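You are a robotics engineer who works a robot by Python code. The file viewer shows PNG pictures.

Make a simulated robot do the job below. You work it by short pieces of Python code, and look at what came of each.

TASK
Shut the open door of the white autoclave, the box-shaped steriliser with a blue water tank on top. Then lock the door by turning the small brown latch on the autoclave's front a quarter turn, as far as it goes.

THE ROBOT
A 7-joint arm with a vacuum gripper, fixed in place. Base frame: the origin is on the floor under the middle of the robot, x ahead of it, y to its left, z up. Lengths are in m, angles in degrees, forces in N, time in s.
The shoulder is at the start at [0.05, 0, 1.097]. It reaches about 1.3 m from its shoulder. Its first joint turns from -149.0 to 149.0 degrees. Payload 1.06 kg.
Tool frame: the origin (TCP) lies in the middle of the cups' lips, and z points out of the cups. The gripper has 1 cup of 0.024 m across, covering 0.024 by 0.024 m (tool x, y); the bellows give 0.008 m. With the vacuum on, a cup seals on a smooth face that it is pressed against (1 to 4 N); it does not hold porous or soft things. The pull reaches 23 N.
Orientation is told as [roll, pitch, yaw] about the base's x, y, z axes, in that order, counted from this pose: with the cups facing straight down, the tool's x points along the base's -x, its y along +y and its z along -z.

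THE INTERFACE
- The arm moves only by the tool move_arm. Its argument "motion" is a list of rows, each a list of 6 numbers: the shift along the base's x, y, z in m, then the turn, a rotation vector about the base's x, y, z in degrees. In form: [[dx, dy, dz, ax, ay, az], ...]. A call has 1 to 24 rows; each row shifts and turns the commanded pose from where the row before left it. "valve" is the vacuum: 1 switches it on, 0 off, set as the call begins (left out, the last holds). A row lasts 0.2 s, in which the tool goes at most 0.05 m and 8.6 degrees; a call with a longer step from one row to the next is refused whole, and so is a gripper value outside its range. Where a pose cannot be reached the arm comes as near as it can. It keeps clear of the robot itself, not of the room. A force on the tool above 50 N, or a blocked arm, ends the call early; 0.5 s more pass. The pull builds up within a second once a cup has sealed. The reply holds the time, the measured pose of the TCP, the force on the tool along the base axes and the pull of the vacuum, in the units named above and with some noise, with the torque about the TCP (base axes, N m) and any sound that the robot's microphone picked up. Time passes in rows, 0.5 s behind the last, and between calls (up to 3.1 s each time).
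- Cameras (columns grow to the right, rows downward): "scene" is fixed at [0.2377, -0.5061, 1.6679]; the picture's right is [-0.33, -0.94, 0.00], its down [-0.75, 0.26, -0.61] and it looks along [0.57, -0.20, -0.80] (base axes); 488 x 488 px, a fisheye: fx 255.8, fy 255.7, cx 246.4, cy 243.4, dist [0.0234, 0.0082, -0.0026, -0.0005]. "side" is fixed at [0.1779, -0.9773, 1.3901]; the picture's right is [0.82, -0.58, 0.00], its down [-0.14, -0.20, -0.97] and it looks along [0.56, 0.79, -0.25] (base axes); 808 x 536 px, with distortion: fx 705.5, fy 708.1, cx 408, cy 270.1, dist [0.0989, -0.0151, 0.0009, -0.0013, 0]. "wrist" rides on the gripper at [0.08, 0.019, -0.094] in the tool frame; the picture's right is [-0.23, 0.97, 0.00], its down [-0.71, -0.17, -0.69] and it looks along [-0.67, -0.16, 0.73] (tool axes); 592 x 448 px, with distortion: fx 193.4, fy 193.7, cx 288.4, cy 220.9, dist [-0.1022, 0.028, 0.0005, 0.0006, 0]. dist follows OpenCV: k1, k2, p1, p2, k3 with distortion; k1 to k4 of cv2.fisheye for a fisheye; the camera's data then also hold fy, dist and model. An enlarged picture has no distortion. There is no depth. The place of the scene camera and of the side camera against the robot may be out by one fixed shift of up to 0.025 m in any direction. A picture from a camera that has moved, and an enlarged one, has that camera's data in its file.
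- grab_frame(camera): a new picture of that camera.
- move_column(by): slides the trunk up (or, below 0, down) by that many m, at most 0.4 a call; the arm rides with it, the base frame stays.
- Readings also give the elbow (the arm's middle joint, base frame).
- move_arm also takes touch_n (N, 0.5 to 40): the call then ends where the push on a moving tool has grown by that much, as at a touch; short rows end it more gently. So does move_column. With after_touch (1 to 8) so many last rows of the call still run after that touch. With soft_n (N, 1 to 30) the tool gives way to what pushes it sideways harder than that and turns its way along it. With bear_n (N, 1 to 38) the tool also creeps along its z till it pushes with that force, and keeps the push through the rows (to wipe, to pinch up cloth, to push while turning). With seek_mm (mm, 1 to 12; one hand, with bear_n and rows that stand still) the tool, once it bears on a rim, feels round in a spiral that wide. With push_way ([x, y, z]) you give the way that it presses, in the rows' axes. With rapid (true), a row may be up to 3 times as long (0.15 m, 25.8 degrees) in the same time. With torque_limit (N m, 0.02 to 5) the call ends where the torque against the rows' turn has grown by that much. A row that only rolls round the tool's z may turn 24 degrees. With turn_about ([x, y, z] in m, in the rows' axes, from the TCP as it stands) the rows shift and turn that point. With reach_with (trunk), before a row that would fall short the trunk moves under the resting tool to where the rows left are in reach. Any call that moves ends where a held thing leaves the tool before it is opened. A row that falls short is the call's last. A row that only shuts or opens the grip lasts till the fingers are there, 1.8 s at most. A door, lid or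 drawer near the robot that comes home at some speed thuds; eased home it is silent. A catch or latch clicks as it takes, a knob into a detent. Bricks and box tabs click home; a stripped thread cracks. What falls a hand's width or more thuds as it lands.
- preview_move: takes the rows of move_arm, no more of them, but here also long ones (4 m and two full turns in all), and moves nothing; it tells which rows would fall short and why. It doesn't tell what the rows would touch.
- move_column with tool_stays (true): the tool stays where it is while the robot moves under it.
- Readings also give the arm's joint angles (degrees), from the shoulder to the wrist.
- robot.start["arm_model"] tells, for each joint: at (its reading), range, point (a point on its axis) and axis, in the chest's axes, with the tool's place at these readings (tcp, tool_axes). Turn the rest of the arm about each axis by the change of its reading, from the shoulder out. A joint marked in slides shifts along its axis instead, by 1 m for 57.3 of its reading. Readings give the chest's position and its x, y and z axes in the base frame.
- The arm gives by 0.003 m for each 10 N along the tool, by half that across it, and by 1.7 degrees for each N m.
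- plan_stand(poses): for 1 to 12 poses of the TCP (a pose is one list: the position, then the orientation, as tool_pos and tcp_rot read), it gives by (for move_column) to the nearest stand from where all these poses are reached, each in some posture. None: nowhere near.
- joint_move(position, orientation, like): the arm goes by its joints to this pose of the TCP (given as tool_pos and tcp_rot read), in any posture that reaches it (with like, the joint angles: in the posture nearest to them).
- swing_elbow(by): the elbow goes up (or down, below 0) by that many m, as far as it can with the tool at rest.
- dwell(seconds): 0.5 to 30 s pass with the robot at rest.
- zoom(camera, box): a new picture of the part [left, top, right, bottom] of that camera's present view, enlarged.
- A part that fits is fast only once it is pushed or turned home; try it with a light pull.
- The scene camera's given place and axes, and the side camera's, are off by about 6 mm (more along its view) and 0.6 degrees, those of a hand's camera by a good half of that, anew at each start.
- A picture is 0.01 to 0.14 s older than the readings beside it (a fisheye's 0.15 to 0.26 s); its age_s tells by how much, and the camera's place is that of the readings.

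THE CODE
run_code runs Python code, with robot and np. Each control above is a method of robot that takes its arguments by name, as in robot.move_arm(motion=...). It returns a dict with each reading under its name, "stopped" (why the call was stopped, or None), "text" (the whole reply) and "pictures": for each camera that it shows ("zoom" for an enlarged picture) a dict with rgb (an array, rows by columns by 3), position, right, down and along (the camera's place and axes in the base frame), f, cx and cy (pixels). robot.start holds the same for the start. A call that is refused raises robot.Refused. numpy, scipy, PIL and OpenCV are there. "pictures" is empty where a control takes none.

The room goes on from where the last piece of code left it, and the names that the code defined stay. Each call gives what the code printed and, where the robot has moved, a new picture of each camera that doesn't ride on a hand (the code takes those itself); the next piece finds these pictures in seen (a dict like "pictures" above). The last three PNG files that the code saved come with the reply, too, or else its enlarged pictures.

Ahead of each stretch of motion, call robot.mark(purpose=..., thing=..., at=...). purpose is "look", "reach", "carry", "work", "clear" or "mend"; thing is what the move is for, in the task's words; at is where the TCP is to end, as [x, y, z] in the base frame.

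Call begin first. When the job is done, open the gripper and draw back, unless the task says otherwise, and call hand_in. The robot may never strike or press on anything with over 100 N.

Request:
begin()

```text
The code runs in /workdir/runs/start0.
time: 0.0
tool_pos: [0.8029, 0.4868, 1.2332]
tcp_rot: [0.1, 0.1, 0.0]
wrist_force: [-0.2, -0.6, 0.5]
torque: [-0.02, -0.02, 0.01]
pull: 0.0
joint angles: [-32.9, 110.1, 15.4, 11.8, 0.0, -110.1, 32.8]
elbow: [0.7246, 0.4354, 1.3907]
trunk travel left (down, up): [-0.592, 0.118]
chest position: [-0.0014, 0.0008, 1.0963]
chest axes: [[1.0, 0.0004, 0.0], [-0.0004, 1.0, -0.0001], [0.0, 0.0001, 1.0]]
at 0 s; pictures: scene, side
```

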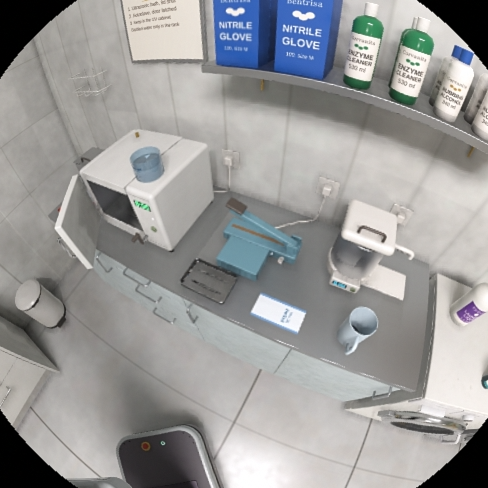

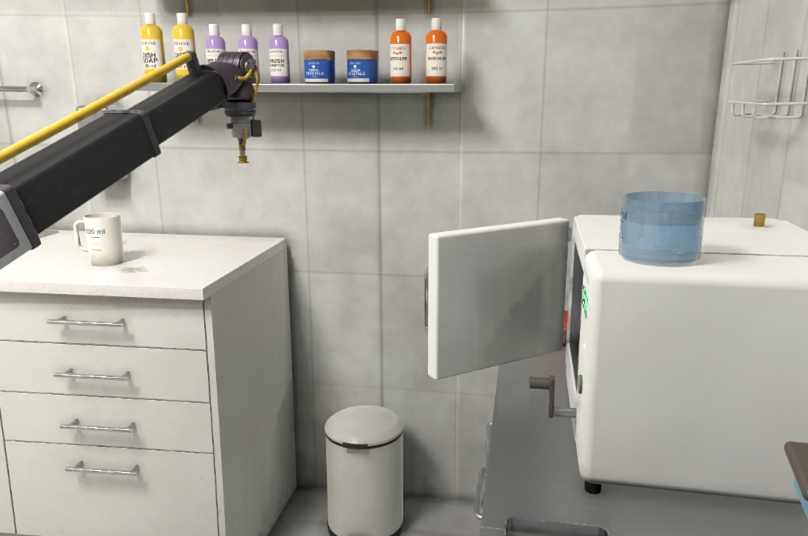

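```python
from PIL import Image
import json
print({k:(v if k not in('pictures',) else list(v.keys())) for k,v in robot.start.items()})
for k,p in robot.start['pictures'].items():
    print(k,{a:b for a,b in p.items() if a!='rgb'})
z1=robot.zoom(camera='scene',box=[45,115,225,295])
z2=robot.zoom(camera='side',box=[400,180,720,500])
w=robot.grab_frame(camera='wrist')
Image.fromarray(z1['pictures']['zoom']['rgb']).save('a.png')
Image.fromarray(z2['pictures']['zoom']['rgb']).save('b.png')
Image.fromarray(w['pictures']['wrist']['rgb']).save('c.png')
for z in (z1,z2,w):
    for k,p in z['pictures'].items(): print(k,p['rgb'].shape,{a:b for a,b in p.items() if a!='rgb'})
```

```text
{'stopped': None, 'text': 'time: 0.0\ntool_pos: [0.8029, 0.4868, 1.2332]\ntcp_rot: [0.1, 0.1, 0.0]\nwrist_force: [-0.2, -0.6, 0.5]\ntorque: [-0.02, -0.02, 0.01]\npull: 0.0\njoint angles: [-32.9, 110.1, 15.4, 11.8, 0.0, -110.1, 32.8]\nelbow: [0.7246, 0.4354, 1.3907]\ntrunk travel left (down, up): [-0.592, 0.118]\nchest position: [-0.0014, 0.0008, 1.0963]\nchest axes: [[1.0, 0.0004, 0.0], [-0.0004, 1.0, -0.0001], [0.0, 0.0001, 1.0]]', 'time': 0.0, 'tool_pos': [0.8029, 0.4868, 1.2332], 'tcp_rot': [0.1, 0.1, 0.0], 'wrist_force': [-0.2, -0.6, 0.5], 'torque': [-0.02, -0.02, 0.01], 'pull': 0.0, 'joint angles': [-32.9, 110.1, 15.4, 11.8, 0.0, -110.1, 32.8], 'elbow': [0.7246, 0.4354, 1.3907], 'trunk travel left (down, up)': [-0.592, 0.118], 'chest position': [-0.0014, 0.0008, 1.0963], 'chest axes': [[1.0, 0.0004, 0.0], [-0.0004, 1.0, -0.0001], [0.0, 0.0001, 1.0]], 'pictures': ['scene', 'wrist', 'side'], 'arm_model': {'at': [-32.87, 110.12, 15.39, 11.83, 0.0, -110.12, 32.85], 'range': [[-147.0, 147.0], [38.0, 138.0], [0.0, 18.0], [0.0, 18.0], [-164.0, 164.0], [-115.0, 115.0], [-172.0, 172.0]], 'point': [[0.05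, -0.0001, -0.1299], [0.05, -0.0002, 0.0001], [0.5457, 0.3202, 0.2164], [0.7243, 0.4356, 0.2943], [0.7243, 0.4356, 0.2943], [0.8032, 0.4865, 0.3287], [0.8032, 0.4866, 0.2637]], 'axis': [[0.0, 0.0001, -1.0], [0.5427, -0.8399, -0.0001], [0.7886, 0.5096, 0.3441], [0.7886, 0.5096, 0.3441], [0.7886, 0.5096, 0.3441], [0.5427, -0.8399, -0.0001], [0.0001, 0.0001, -1.0]], 'slides': [False, False, True, True, False, False, False], 'tcp': [0.8032, 0.4866, 0.1357], 'tool_axes': [[-1.0, -0.0004, -0.0001], [-0.0004, 1.0, 0.0001], [0.0001, 0.0001, -1.0]]}}
scene {'position': array([ 0.2377, -0.5061,  1.6679]), 'right': array([-0.327, -0.945,  0.   ]), 'down': array([-0.7514,  0.26  , -0.6065]), 'along': array([ 0.5732, -0.1983, -0.7951]), 'f': 255.8, 'cx': 246.4, 'cy': 243.4, 'fy': 255.7, 'dist': array([ 0.0234,  0.0082, -0.0026, -0.0005]), 'model': 'fisheye', 'age_s': 0.226}
wrist {'position': array([0.7234, 0.5076, 1.3255]), 'right': array([ 2.358e-01,  9.718e-01, -3.000e-04]), 'down': array([ 0.7076, -0.1716,  0.6854]), 'along': array([ 0.666 , -0.1618, -0.7281]), 'f': 193.4, 'cx': 288.4, 'cy': 220.9, 'fy': 193.7, 'dist': array([-0.1022,  0.028 ,  0.0005,  0.0006,  0.    ]), 'model': 'radial', 'age_s': 0.05}
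side {'position': array([ 0.1779, -0.9773,  1.3901]), 'right': array([ 0.8178, -0.5756,  0.    ]), 'down': array([-0.1424, -0.2023, -0.9689]), 'along': array([ 0.5577,  0.7923, -0.2474]), 'f': 705.5, 'cx': 408.0, 'cy': 270.1, 'fy': 708.1, 'dist': array([ 0.0989, -0.0151,  0.0009, -0.0013,  0.    ]), 'model': 'radial', 'age_s': 0.075}
zoom (488, 488, 3) {'position': array([ 0.2377, -0.5061,  1.6679]), 'right': array([-0.327, -0.945,  0.   ]), 'down': array([-0.7514,  0.26  , -0.6065]), 'along': array([ 0.5732, -0.1983, -0.7951]), 'f': 485.5, 'cx': 528.7, 'cy': 350.5, 'age_s': 0.226}
zoom (539, 808, 3) {'position': array([ 0.1779, -0.9773,  1.3901]), 'right': array([ 0.8178, -0.5756,  0.    ]), 'down': array([-0.1424, -0.2023, -0.9689]), 'along': array([ 0.5577,  0.7923, -0.2474]), 'f': 1201.7, 'cx': 149.6, 'cy': 152.6, 'age_s': 0.075}
wrist (448, 592, 3) {'position': array([0.7234, 0.5076, 1.3255]), 'right': array([ 2.358e-01,  9.718e-01, -3.000e-04]), 'down': array([ 0.7076, -0.1716,  0.6854]), 'along': array([ 0.666 , -0.1618, -0.7281]), 'f': 193.4, 'cx': 288.4, 'cy': 220.9, 'fy': 193.7, 'dist': array([-0.1022,  0.028 ,  0.0005,  0.0006,  0.    ]), 'model': 'radial', 'age_s': 0.05}
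at 0 s; pictures: a.png, b.png, c.png
```

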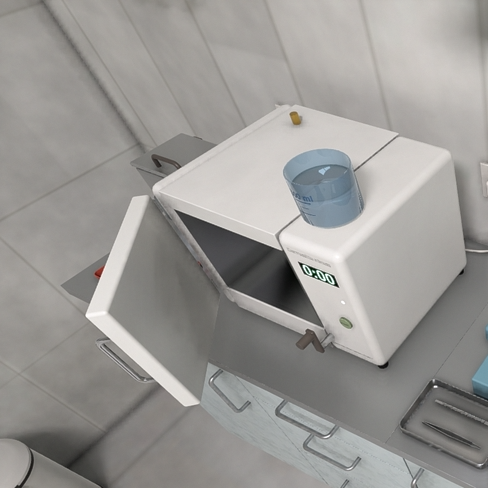

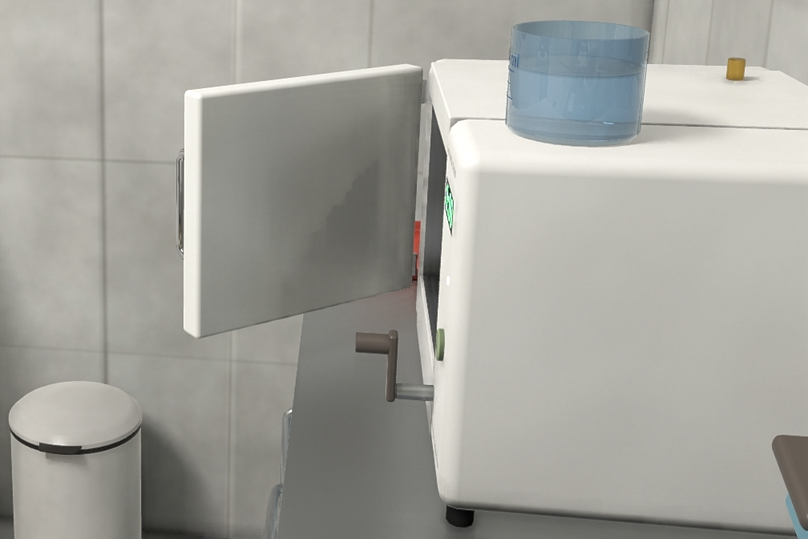

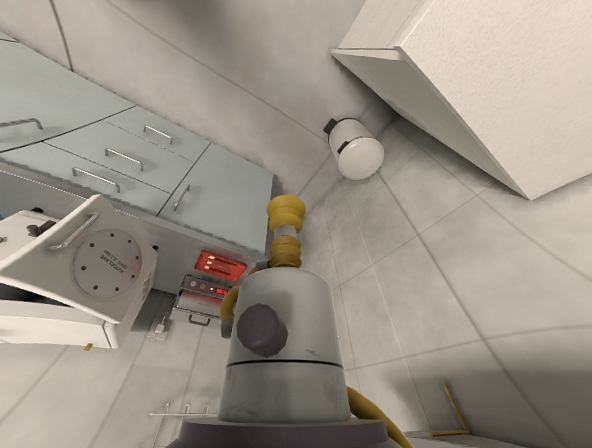

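```python
def Z(cam,box,name=None,up=1):
    z=robot.zoom(camera=cam,box=box)['pictures']['zoom']
    if name:
        im=Image.fromarray(z['rgb'])
        if up!=1: im=im.resize((im.width*up,im.height*up),Image.BICUBIC)
        im.save(name)
    print(z['rgb'].shape,{a:b for a,b in z.items() if a in('f','cx','cy')})
    return z
ZA=z1['pictures']['zoom'];ZB=z2['pictures']['zoom']
ZC=Z('wrist',[0,180,200,360],'a.png',2)
ZD=Z('scene',[115,200,175,260],'b.png',2)
ZE=Z('side',[500,345,620,445],'c.png')
```

```text
(450, 592, 3) {'f': 440.6, 'cx': 755.1, 'cy': 101.7}
(488, 488, 3) {'f': 1749.2, 'cx': 988.8, 'cy': 344.9}
(539, 808, 3) {'f': 3840.6, 'cx': -416.8, 'cy': -402.5}
at 0 s; pictures: a.png, b.png, c.png
```

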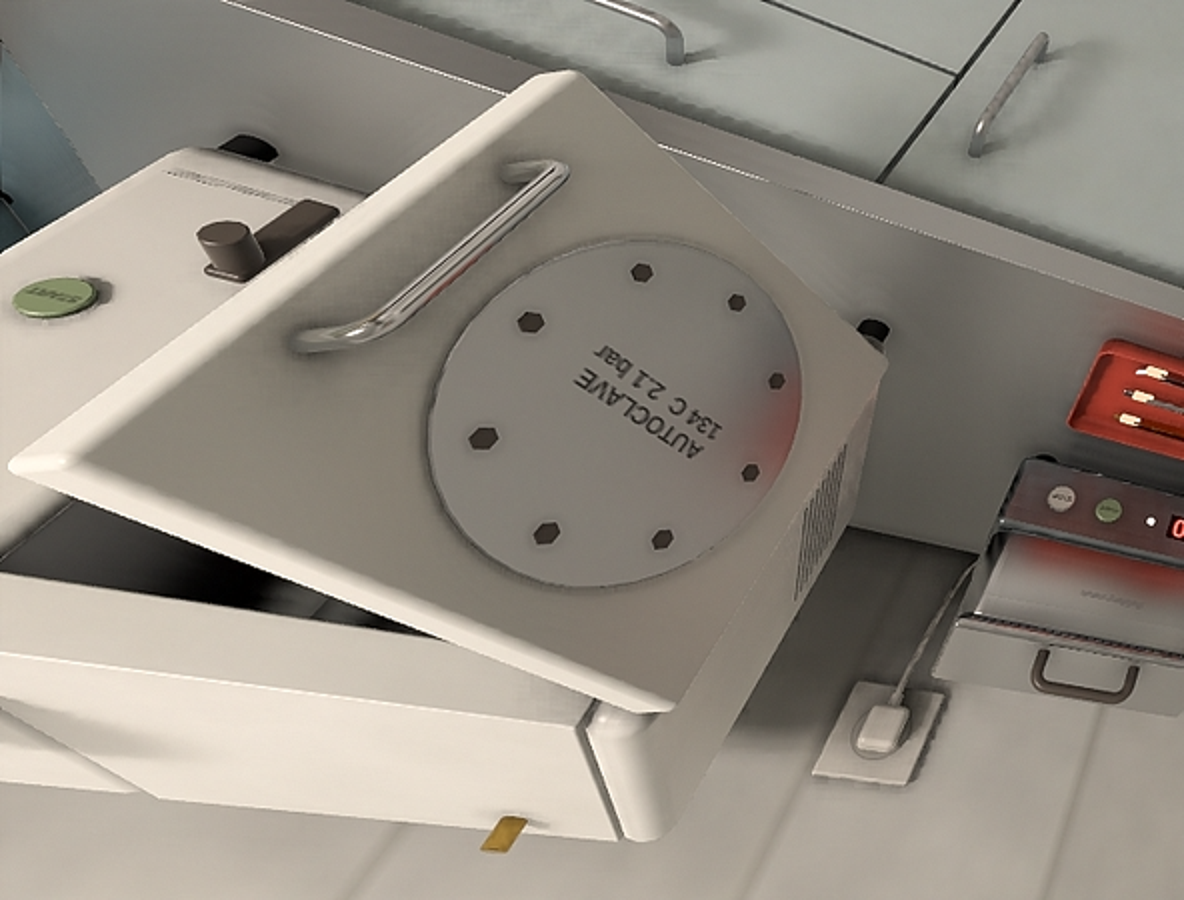

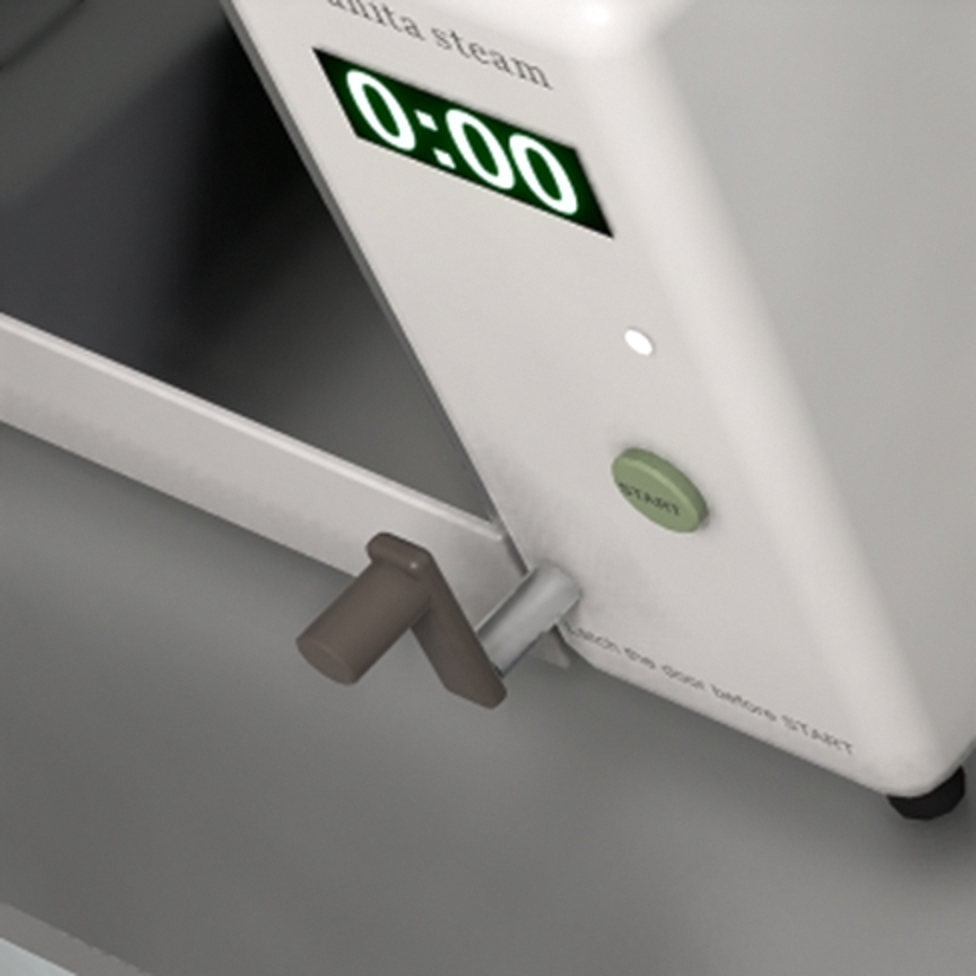

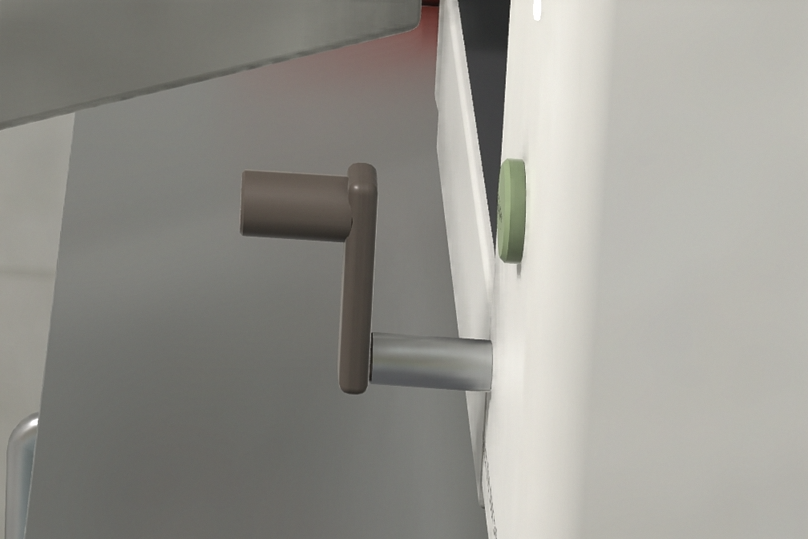

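```python
def ray(p,u,v):
    d=p['along']+p['right']*(u-p['cx'])/p['f']+p['down']*(v-p['cy'])/p.get('fy',p['f'])
    return np.array(p['position'],float),d/np.linalg.norm(d)
def tri(rs):
    A=np.zeros((3,3));b=np.zeros(3)
    for o,d in rs:
        M=np.eye(3)-np.outer(d,d);A+=M;b+=M@o
    x=np.linalg.solve(A,b)
    return x,[round(float(np.linalg.norm(np.cross(x-o,d)))*1000,1) for o,d in rs]
def h(u,v): return ((u+.5)/2-.5,(v+.5)/2-.5)
np.set_printoptions(precision=4,suppress=True)
obs={
'peg':[(ZC,*h(222,232)),(ZD,*h(325,658)),(ZE,242,203)],
'start':[(ZC,*h(54,297)),(ZD,*h(654,495)),(ZE,504,211)],
'valve':[(ZC,*h(497,850)),(ZA,294,115),(ZB,736,59)],
'door_top_free':[(ZC,*h(35,466)),(ZA,97,314),(ZB,193,92)],
'door_bot_free':[(ZC,*h(556,72)),(ZA,192,404),(ZB,192,336)],
'foot':[(ZC,*h(248,143)),(ZD,*h(926,795)),(ZB,460,522)],
}
for k,o in obs.items():
    rs=[ray(*a) for a in o]
    print(k,tri(rs),'| scene+side',tri(rs[1:]),'| wrist+scene',tri(rs[:2]))
ZF=Z('scene',[50,160,130,280],'a.png',2)
ZG=Z('side',[410,200,620,400],'b.png',2)
ZH=Z('side',[160,30,320,180],'c.png')
```

```text
peg (array([ 0.8904, -0.2854,  0.9703]), [5.4, 3.9, 4.3]) | scene+side (array([ 0.8811, -0.29  ,  0.9748]), [1.3, 1.3]) | wrist+scene (array([ 0.8929, -0.2883,  0.9692]), [3.7, 3.7])
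start (array([ 0.8919, -0.3752,  0.9989]), [5.7, 4.6, 4.1]) | scene+side (array([ 0.8814, -0.3795,  1.0038]), [0.7, 0.7]) | wrist+scene (array([ 0.8945, -0.3784,  0.9974]), [4.3, 4.3])
valve (array([ 1.2939, -0.3736,  1.1873]), [3.4, 5.3, 6.1]) | scene+side (array([ 1.2716, -0.3813,  1.1955]), [0.3, 0.3]) | wrist+scene (array([ 1.2987, -0.3779,  1.1833]), [0.4, 0.4])
door_top_free (array([ 0.8708, -0.0745,  1.1577]), [5.3, 6.2, 5.6]) | scene+side (array([ 0.8548, -0.0882,  1.1646]), [0.7, 0.7]) | wrist+scene (array([ 0.8739, -0.078 ,  1.1555]), [4.3, 4.3])
door_bot_free (array([ 0.8687, -0.0785,  0.9119]), [6.3, 1.8, 5.2]) | scene+side (array([ 0.8641, -0.0799,  0.9121]), [2.1, 2.1]) | wrist+scene (array([ 0.8711, -0.0799,  0.9125]), [3.8, 3.8])
foot (array([ 0.886 , -0.4123,  0.8601]), [5.0, 2.9, 2.5]) | scene+side (array([ 0.8816, -0.4131,  0.8611]), [0.0, 0.0]) | wrist+scene (array([ 0.8872, -0.4134,  0.8601]), [3.8, 3.8])
(488, 488, 3) {'f': 819.9, 'cx': 847.2, 'cy': 342.5}
(539, 808, 3) {'f': 1912.6, 'cx': 116.1, 'cy': 189.1}
(539, 808, 3) {'f': 2570.7, 'cx': 1007.4, 'cy': 861.4}
at 0 s; pictures: a.png, b.png, c.png
```

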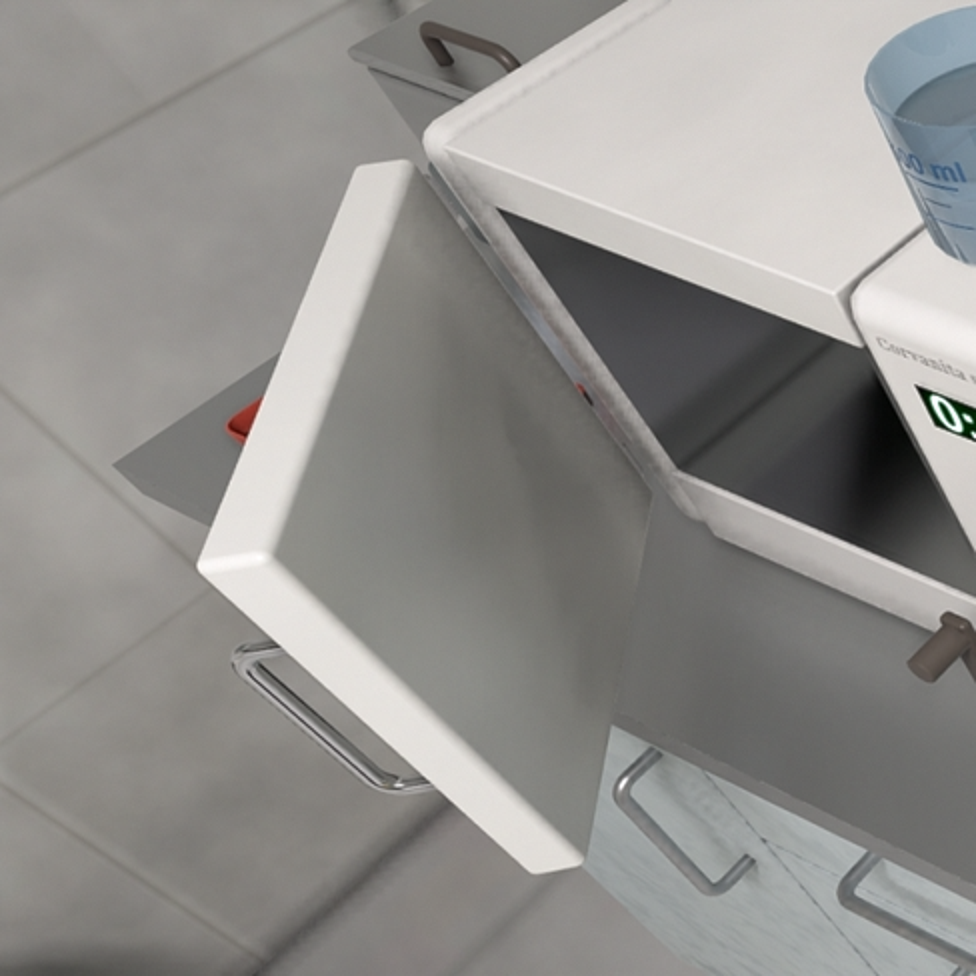

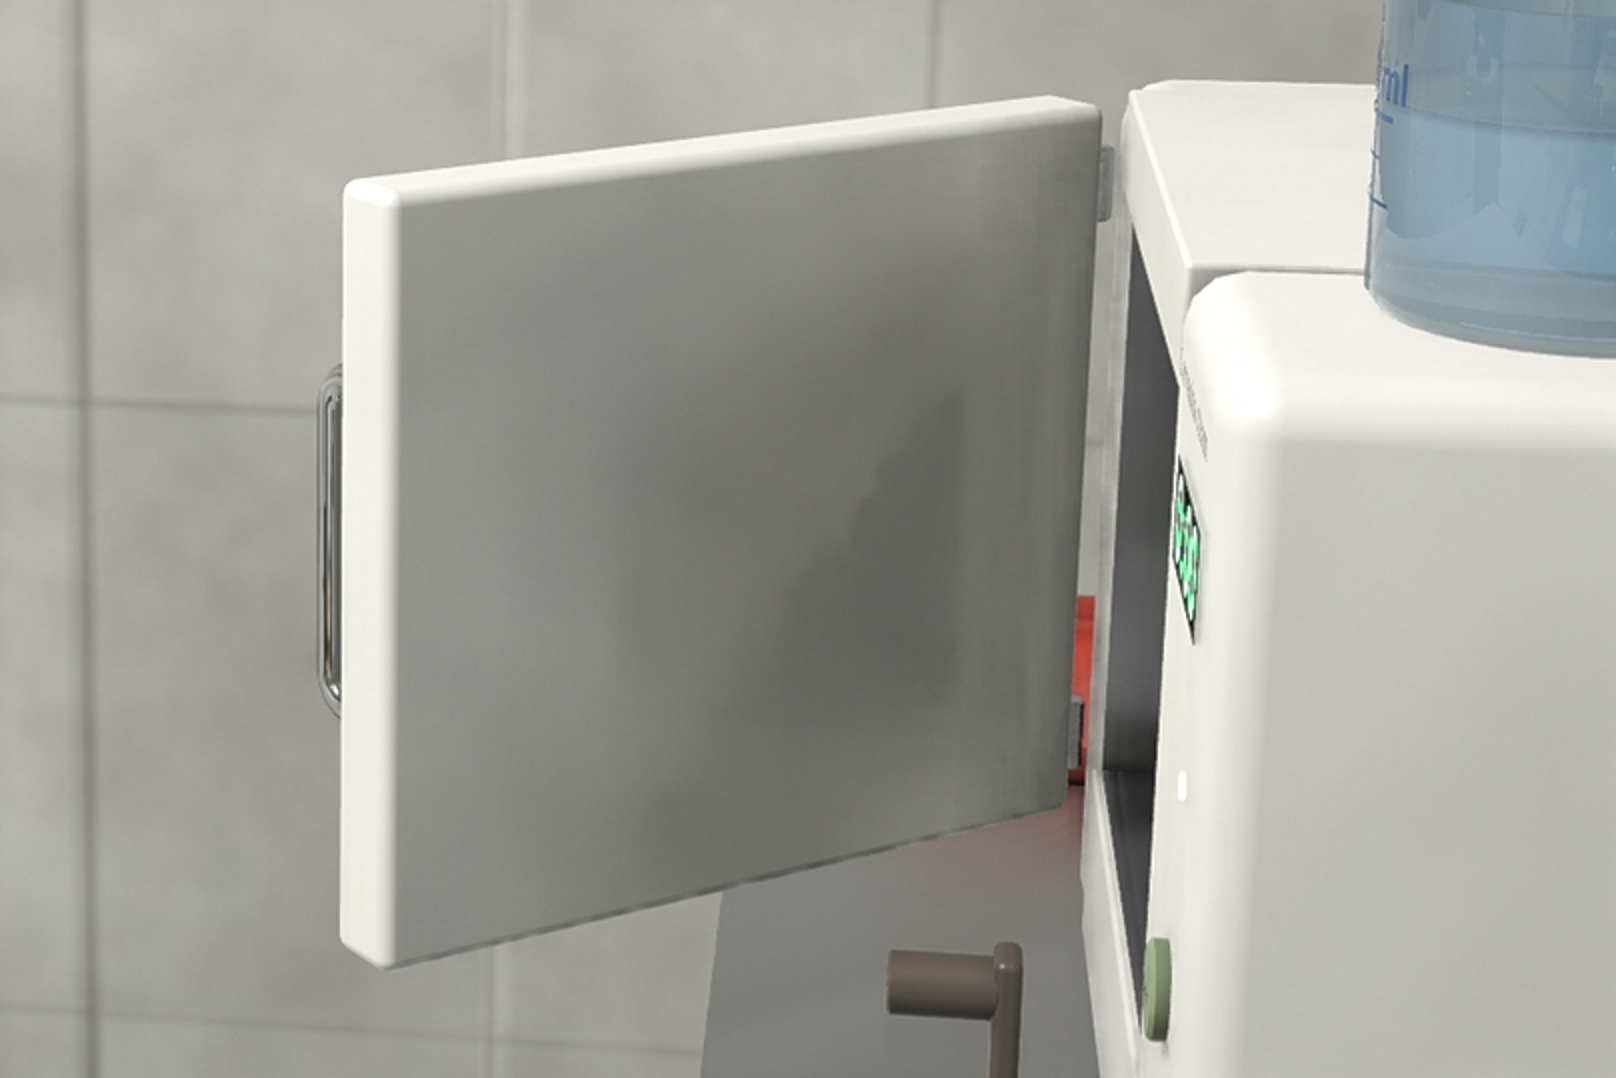

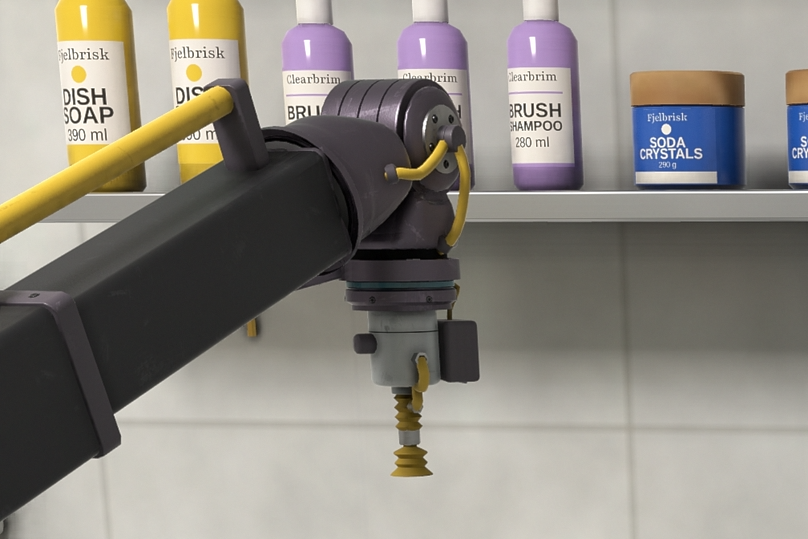

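```python
from scipy.optimize import least_squares
from scipy.spatial.transform import Rotation as Rot
def proj(p,X):
    d=np.array(X)-p['position']
    return np.array([p['cx']+p['f']*(d@p['right'])/(d@p['along']),p['cy']+p.get('fy',p['f'])*(d@p['down'])/(d@p['along'])])
print(proj(ZH,robot.start['tool_pos']))
ZI=Z('wrist',[0,90,290,260],'a.png',2)
ZJ=Z('scene',[70,230,210,340],'b.png',2)
ZK=Z('wrist',[300,20,560,220],'c.png',2)
```

```text
[456.4888 474.0355]
(450, 592, 3) {'f': 364.7, 'cx': 588.8, 'cy': 320.3}
(488, 488, 3) {'f': 684.6, 'cx': 586.0, 'cy': 104.3}
(450, 592, 3) {'f': 395.3, 'cx': -18.6, 'cy': 452.2}
at 0 s; pictures: a.png, b.png, c.png
```

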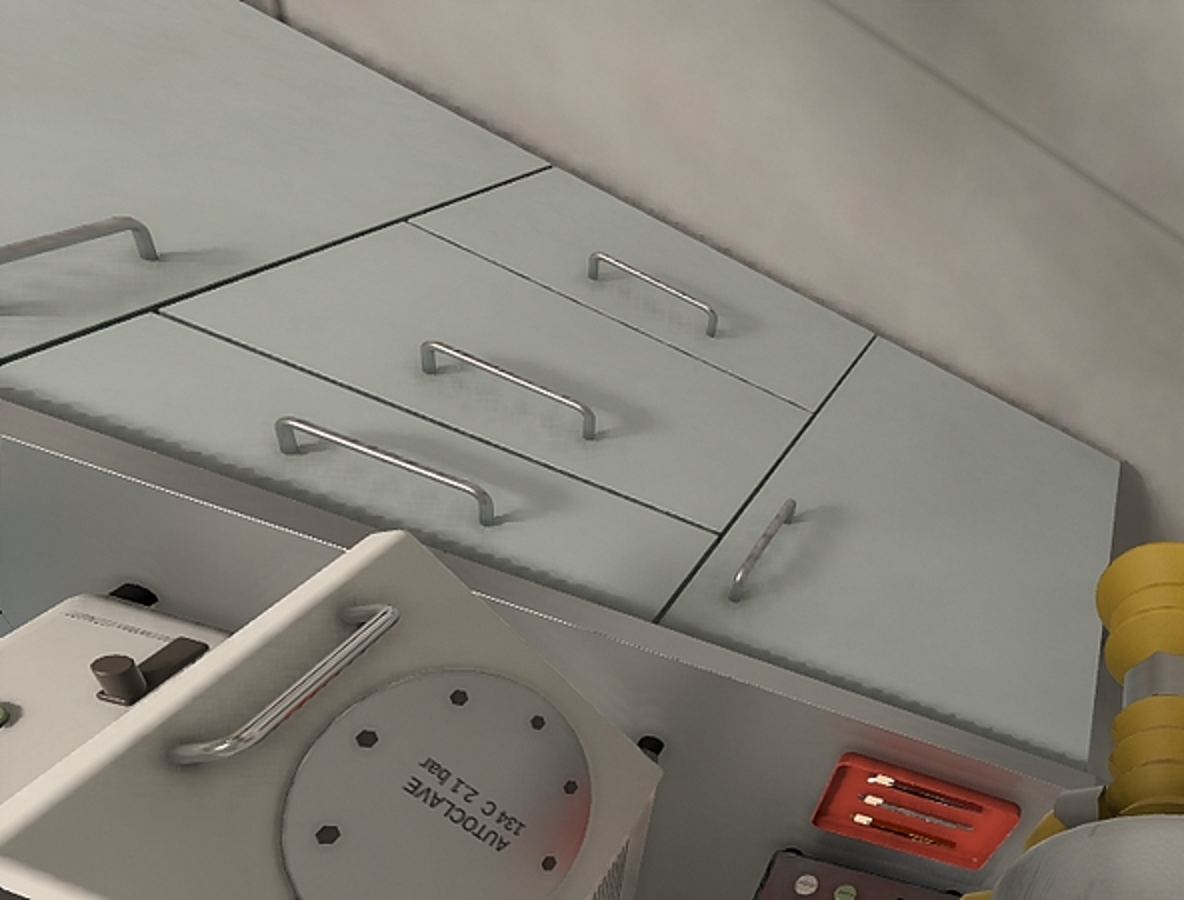

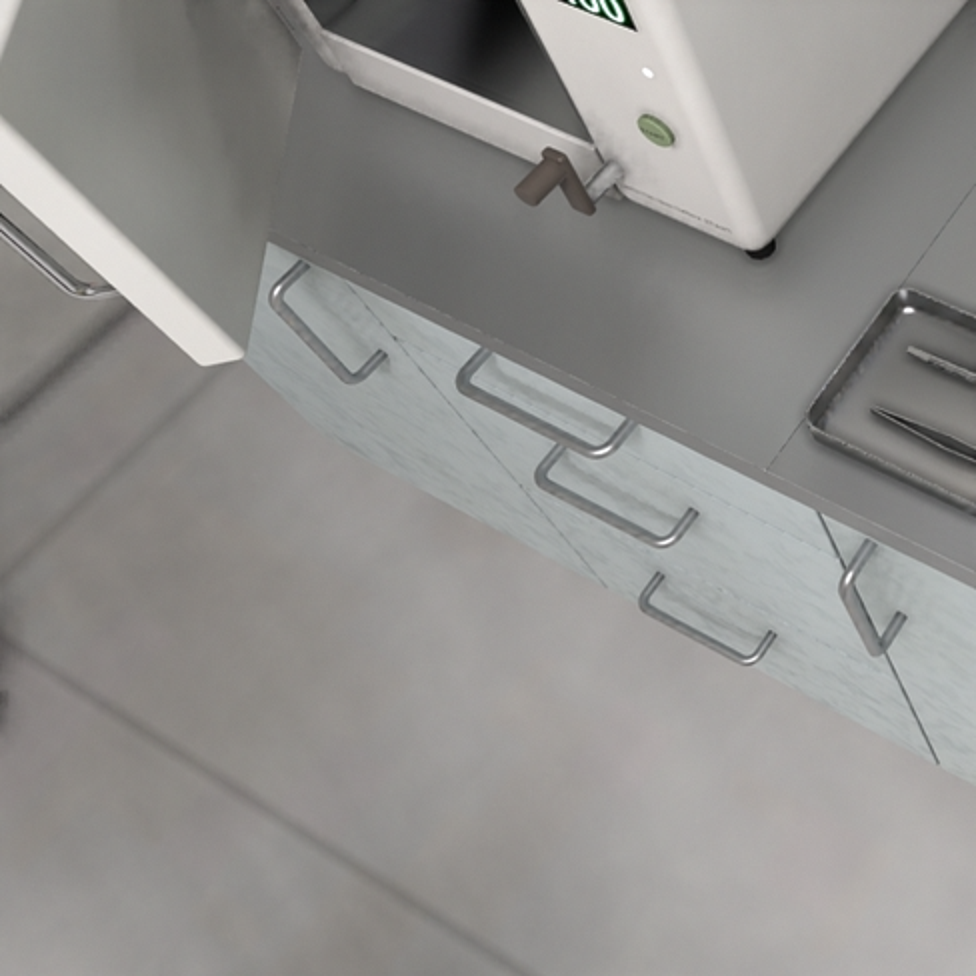

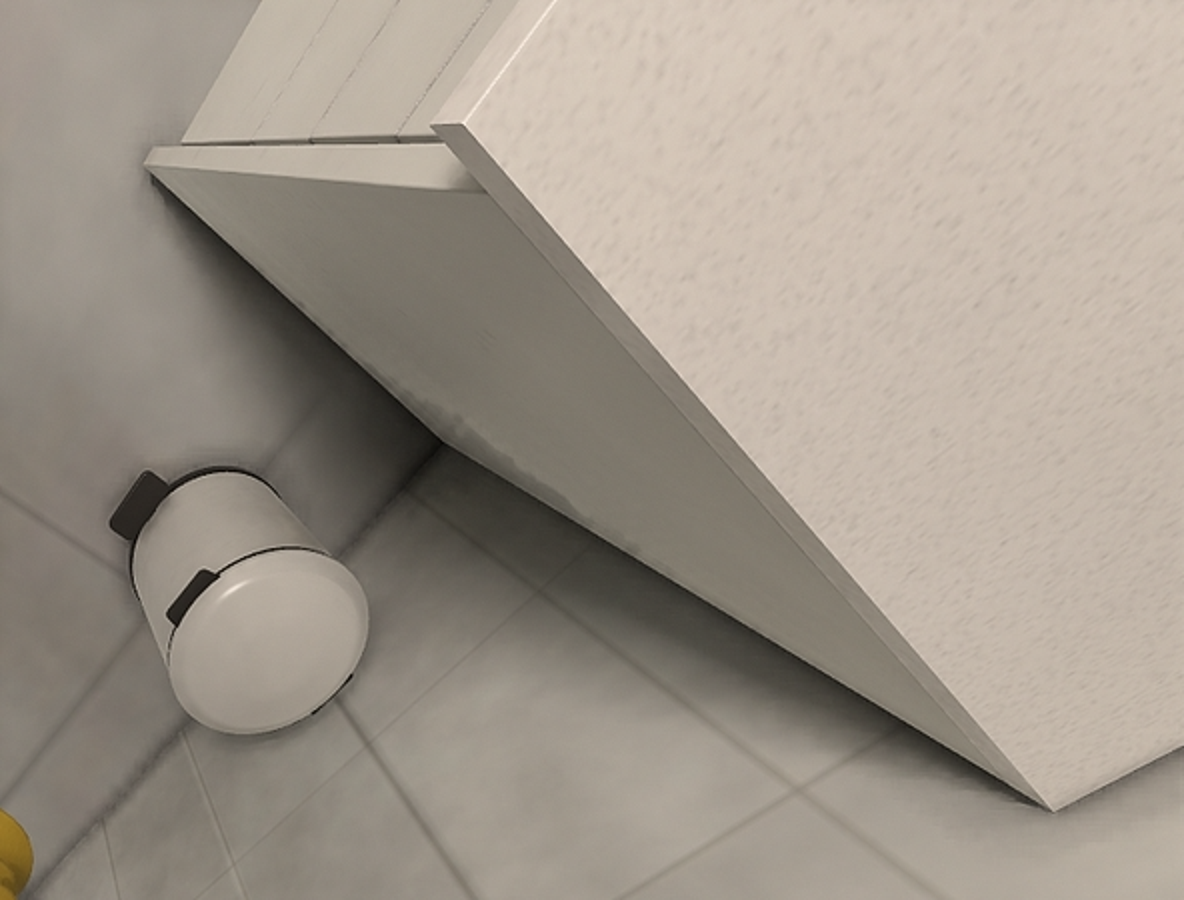

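```python
ZL=Z('side',[180,220,420,460],'a.png',2)
ZM=Z('scene',[0,260,110,400],'b.png',2)
ZN=Z('scene',[100,120,180,200],'c.png',2)
```

```text
(539, 808, 3) {'f': 1599.2, 'cx': 645.7, 'cy': 113.0}
(488, 488, 3) {'f': 449.9, 'cx': 751.3, 'cy': -11.2}
(488, 488, 3) {'f': 1141.8, 'cx': 793.3, 'cy': 678.0}
at 0 s; pictures: a.png, b.png, c.png
```

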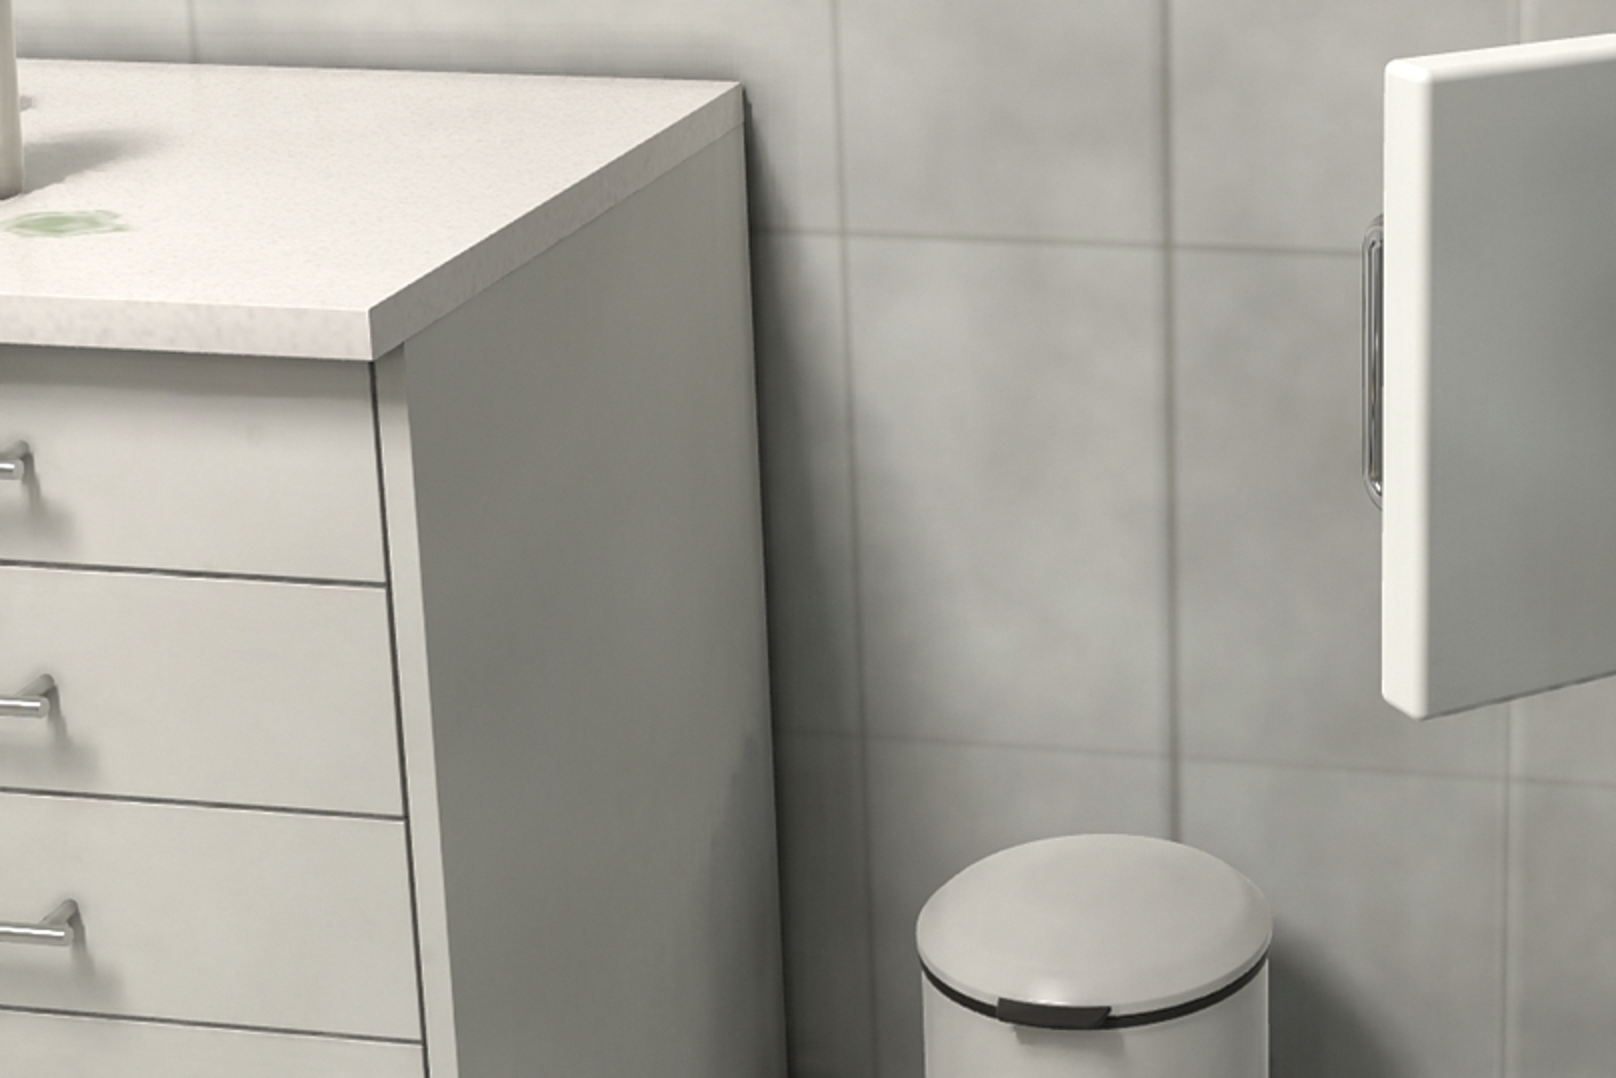

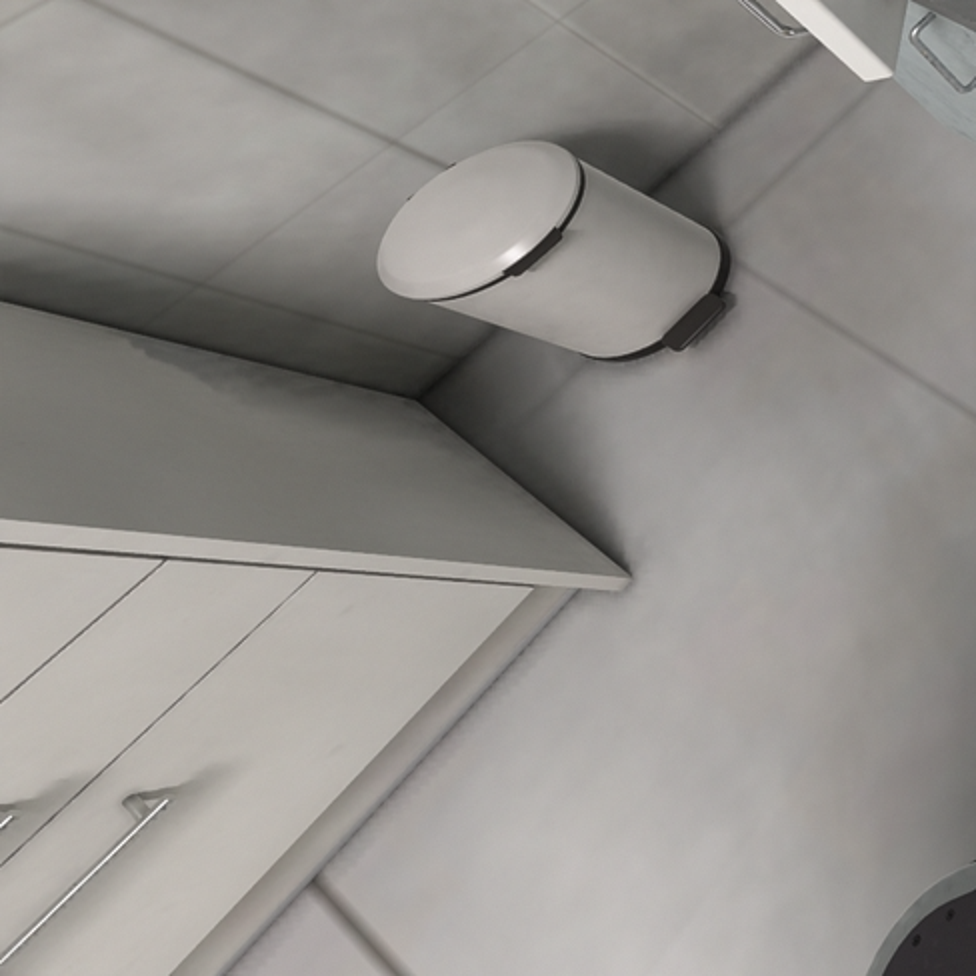

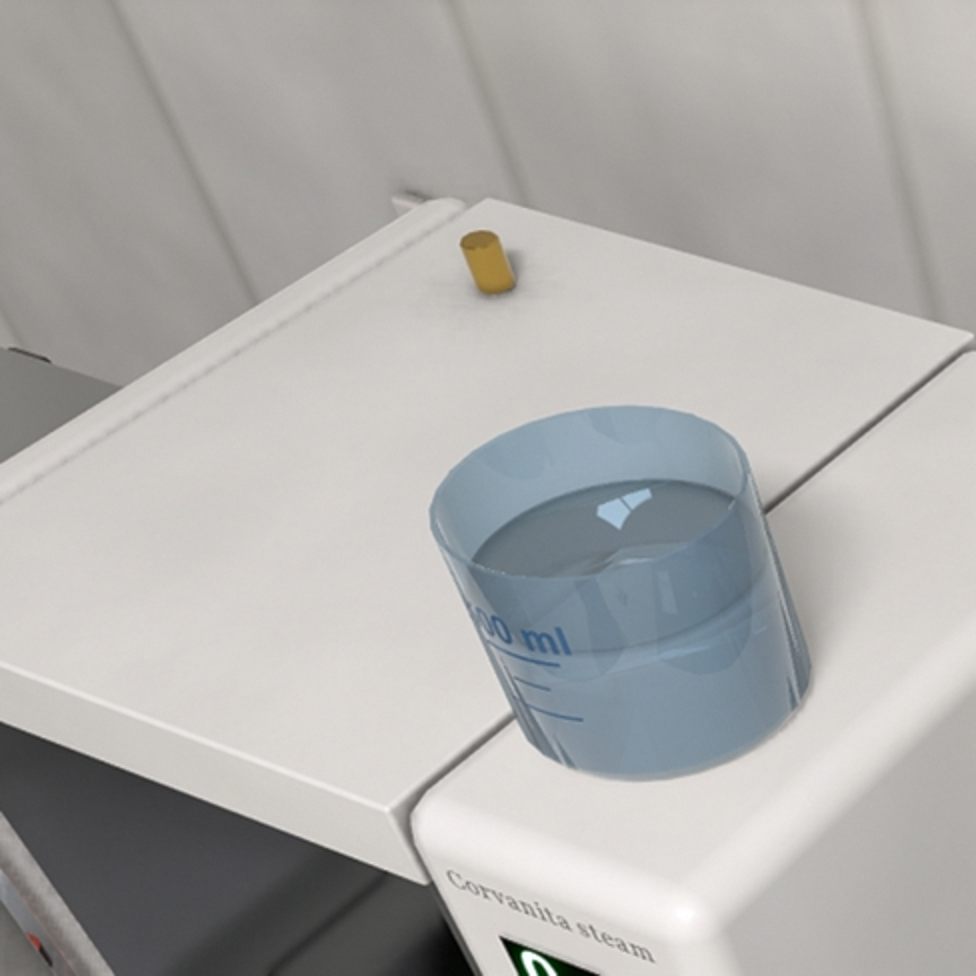

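```python
for z in (ZA,ZD,ZF,ZJ,ZM,ZN): z['cam']='scene'
for z in (ZB,ZE,ZG,ZH,ZL): z['cam']='side'
for z in (ZC,ZI,ZK): z['cam']='wrist'
obs={
'peg':[(ZC,*h(222,232)),(ZD,*h(325,658)),(ZE,242,203)],
'start':[(ZC,*h(54,297)),(ZD,*h(654,495)),(ZE,503,211)],
'valve':[(ZC,*h(496,850)),(ZN,*h(479,240)),(ZB,736,59)],
'led':[(ZD,*h(638,342)),(ZG,*h(1182,786))],
'disp_tr':[(ZD,*h(575,148)),(ZG,*h(1201,522))],
'disp_br':[(ZD,*h(613,238)),(ZG,*h(1194,642))],
'disp_tl':[(ZD,*h(313,47)),(ZG,*h(1180,457))],
'top_fl':[(ZC,*h(577,729)),(ZF,*h(444,149)),(ZG,*h(1131,91))],
'top_fr':[(ZF,*h(836,290)),(ZG,*h(1191,268))],
'open_bl':[(ZF,*h(677,472)),(ZG,*h(1097,770))],
'cnt_f':[(ZK,*h(466,125)),(ZL,*h(369,310))],
'cnt_fb':[(ZK,*h(430,126)),(ZL,*h(372,360))],
'cnt_b':[(ZK,*h(1055,811)),(ZL,*h(740,82))],
'cab_floor':[(ZK,*h(143,165)),(ZM,*h(631,577))],
'bin_tab':[(ZK,*h(187,594)),(ZM,*h(537,254)),(ZL,*h(1052,1019))],
'dr2':[(ZK,*h(311,139)),(ZM,*h(165,560)),(ZL,*h(404,818))],
'dr3':[(ZK,*h(252,141)),(ZM,*h(317,572)),(ZL,*h(422,1043))],
'h3r':[(ZI,*h(593,277)),(ZJ,*h(772,633))],
'h3l':[(ZI,*h(712,334)),(ZJ,*h(661,574))],
'h2r':[(ZI,*h(429,371)),(ZJ,*h(694,511))],
'hv_b':[(ZI,*h(790,520)),(ZJ,*h(384,354))],
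'hw_b':[(ZI,*h(150,257)),(ZJ,*h(902,614))],
'd_top_out':[(ZC,*h(66,462)),(ZF,*h(203,566)),(ZG,*h(352,185))],
'd_top_in':[(ZC,*h(12,466)),(ZF,*h(268,557)),(ZG,*h(393,199))],
'd_bot_out':[(ZC,*h(574,73)),(ZF,*h(533,872)),(ZG,*h(345,943))],
'd_bot_in':[(ZC,*h(538,75)),(ZF,*h(582,862)),(ZG,*h(388,966))],
'dh_top_out':[(ZC,*h(671,708)),(ZF,*h(359,167)),(ZG,*h(1052,97))],
'dh_top_in':[(ZF,*h(411,162)),(ZG,*h(1098,109))],
'hinge_top':[(ZF,*h(429,168)),(ZG,*h(1106,148))],
'shaft_base':[(ZD,*h(556,588)),(ZE,491,365)],
}
known=[(ZH,412,475,np.array(robot.start['tool_pos']))]
def corr(p,c):
    q=dict(p);t,r=c[p['cam']]
    if p['cam']=='wrist':
        B=np.array([p['right'],p['down'],p['along']]).T;t=B@t;r=B@r
    R=Rot.from_rotvec(r).as_matrix()
    q['position']=p['position']+t
    for k in('right','down','along'):q[k]=R@p[k]
    return q
def unpack(x):
    return {'scene':(x[0:3]+x[18:21],x[3:6]),'side':(x[6:9]+x[18:21],x[9:12]),'wrist':(x[12:15],x[15:18])}
def bundle(own=0.006,shared=0.015):
    names=list(obs)
    X0=np.array([tri([ray(*a) for a in obs[k]])[0] for k in names])
    def res(x):
        c=unpack(x);P=dict(zip(names,x[21:].reshape(-1,3)));r=[]
        cache={}
        def cc(p):
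            if id(p) not in cache: cache[id(p)]=corr(p,c)
            return cache[id(p)]
        for k in names:
            for p,u,v in obs[k]:
                s=0.002 if k.startswith('d_') or k.startswith('dh') or k in('bin_tab','hinge_top') else 0.001
                if p['cam']=='wrist': s*=1.5
                r+=list((proj(cc(p),P[k])-[u,v])/p['f']/s)
        for p,u,v,X in known: r+=list((proj(cc(p),X)-[u,v])/p['f']/0.0008)
        r+=list(x[0:3]/own)+list(x[6:9]/own)+list(x[12:15]/0.003)+list(x[18:21]/shared)
        r+=list(x[3:6]/0.008)+list(x[9:12]/0.008)+list(x[15:18]/0.005)
        r+=[P['cab_floor'][2]/0.003]
        for a,b in(('cnt_f','cnt_b'),('top_fl','top_fr'),('h3r','h3l'),('d_top_out','dh_top_out')): r+=[(P[a][2]-P[b][2])/0.001]
        for a,b in(('d_top_out','d_bot_out'),('d_top_in','d_bot_in'),('h3r','h2r'),('dr2','dr3')): r+=list((P[a]-P[b])[:2]/0.0015)
        return np.array(r)
    s=least_squares(res,np.r_[np.zeros(21),X0.ravel()],loss='soft_l1',x_scale=0.01)
    c=unpack(s.x);P=dict(zip(names,s.x[21:].reshape(-1,3)))
    print('cost',s.cost,{k:(v[0],np.degrees(v[1])) for k,v in c.items()})
    return c,P
C2,P2=bundle(0.015,0.001)
C,P=bundle()
for k in P: print(k,P[k],P2[k],[np.round((proj(corr(p,C),P[k])-[u,v])/p['f']*1000,1).tolist() for p,u,v in obs[k]])
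```

```text
cost 12.509235711324488 {'scene': (array([ 0.0169, -0.0064,  0.0041]), array([-0.1159,  0.2397, -0.1099])), 'side': (array([ 0.0127, -0.0076,  0.0007]), array([ 0.0594,  0.2277, -0.4288])), 'wrist': (array([ 0.0004,  0.0014, -0.0015]), array([-0.5082,  0.0808,  0.1427]))}
cost 12.053998554397719 {'scene': (array([ 0.0185, -0.0072,  0.0043]), array([-0.1223,  0.2394, -0.0182])), 'side': (array([ 0.0154, -0.0084,  0.001 ]), array([ 0.0492,  0.2368, -0.3323])), 'wrist': (array([ 0.0003,  0.0014, -0.0016]), array([-0.508 ,  0.1327,  0.0724]))}
peg [ 0.9019 -0.2977  0.9709] [ 0.9007 -0.2979  0.9707] [[0.1, 0.5], [0.2, 0.9], [0.1, -0.4]]
start [ 0.9028 -0.3875  1.    ] [ 0.9015 -0.3877  0.9998] [[0.0, -0.7], [-0.1, 0.1], [0.5, -0.6]]
valve [ 1.307  -0.3869  1.1895] [ 1.3058 -0.3878  1.1894] [[0.1, 0.8], [-0.1, 0.5], [0.2, 0.1]]
led [ 0.8947 -0.4005  1.06  ] [ 0.8934 -0.4006  1.0597] [[-0.0, 0.1], [0.1, -0.1]]
disp_tr [ 0.8868 -0.4068  1.1297] [ 0.8854 -0.4069  1.1295] [[0.2, -1.0], [-0.9, 0.6]]
disp_br [ 0.8887 -0.406   1.0994] [ 0.8873 -0.4061  1.0992] [[0.1, -0.3], [-0.3, 0.2]]
disp_tl [ 0.9437 -0.3525  1.1249] [ 0.9424 -0.3527  1.1247] [[-0.1, 0.2], [0.2, -0.2]]
top_fl [ 1.1502 -0.1483  1.1687] [ 1.1492 -0.1489  1.1686] [[-0.3, -1.1], [-0.2, -1.6], [-0.1, 0.3]]
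top_fr [ 0.9664 -0.3341  1.1688] [ 0.9651 -0.3344  1.1687] [[-0.2, 0.9], [1.0, -0.5]]
open_bl [ 1.1473 -0.1525  0.9351] [ 1.1463 -0.1531  0.9349] [[0.0, -0.0], [-0.0, 0.0]]
cnt_f [0.7625 0.695  0.9083] [0.7628 0.6951 0.9083] [[0.0, 0.1], [-0.2, 0.2]]
cnt_fb [0.7619 0.6934 0.8803] [0.7622 0.6935 0.8803] [[0.0, -0.0], [0.1, -0.0]]
cnt_b [1.2023 1.137  0.9082] [1.2034 1.1365 0.9082] [[-0.0, 0.1], [-0.3, -0.2]]
cab_floor [0.7915 0.7213 0.0004] [0.7918 0.7215 0.0003] [[0.1, 0.4], [0.1, 0.3]]
bin_tab [1.1819 0.6866 0.3481] [1.1823 0.6862 0.348 ] [[0.1, 1.4], [0.2, 0.6], [-0.6, -0.1]]
dr2 [0.7751 0.7387 0.5844] [0.7755 0.7388 0.5843] [[-0.3, 0.0], [-0.1, 0.1], [0.3, 0.1]]
dr3 [0.775  0.7383 0.4375] [0.7754 0.7385 0.4375] [[0.4, -0.8], [0.0, -0.7], [0.2, 0.2]]
h3r [ 0.8499 -0.2989  0.3181] [ 0.8487 -0.2989  0.3178] [[0.5, -0.3], [0.4, 0.1]]
h3l [ 0.9498 -0.1996  0.3178] [ 0.9487 -0.1997  0.3175] [[-0.7, 0.4], [-0.4, 0.0]]
h2r [ 0.8497 -0.299   0.6054] [ 0.8485 -0.299   0.6051] [[0.1, -0.2], [-0.0, -0.2]]
hv_b [ 1.0961 -0.0534  0.6037] [ 1.0953 -0.0538  0.6035] [[0.0, 0.2], [0.0, 0.1]]
hw_b [ 0.705  -0.4445  0.6073] [ 0.7035 -0.4443  0.6071] [[-0.0, 0.1], [0.0, 0.0]]
d_top_out [ 0.8834 -0.0775  1.1581] [ 0.8825 -0.0776  1.158 ] [[-0.4, 0.7], [-0.4, 0.1], [-0.4, 0.4]]
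d_top_in [ 0.8808 -0.1016  1.1576] [ 0.8799 -0.1017  1.1575] [[-0.1, 0.1], [-0.4, 0.1], [-0.1, 0.8]]
d_bot_out [ 0.8829 -0.0774  0.9128] [ 0.882  -0.0775  0.9127] [[0.5, -0.8], [0.5, -0.6], [0.3, -1.0]]
d_bot_in [ 0.8806 -0.1013  0.9121] [ 0.8797 -0.1014  0.9119] [[0.0, 1.7], [0.5, 0.4], [-0.4, 0.3]]
dh_top_out [ 1.1618 -0.1025  1.1585] [ 1.1609 -0.1031  1.1584] [[0.8, 0.5], [0.8, 0.6], [-0.8, 0.6]]
dh_top_in [ 1.1588 -0.1267  1.1588] [ 1.1578 -0.1273  1.1587] [[0.1, -0.2], [-0.2, 0.2]]
hinge_top [ 1.1676 -0.1275  1.1471] [ 1.1667 -0.128   1.147 ] [[-0.4, 1.7], [2.4, -1.7]]
shaft_base [ 0.9497 -0.3452  0.9268] [ 0.9484 -0.3454  0.9265] [[0.1, -1.2], [-1.0, 0.6]]
at 0 s; pictures: none, as the robot has not moved
```

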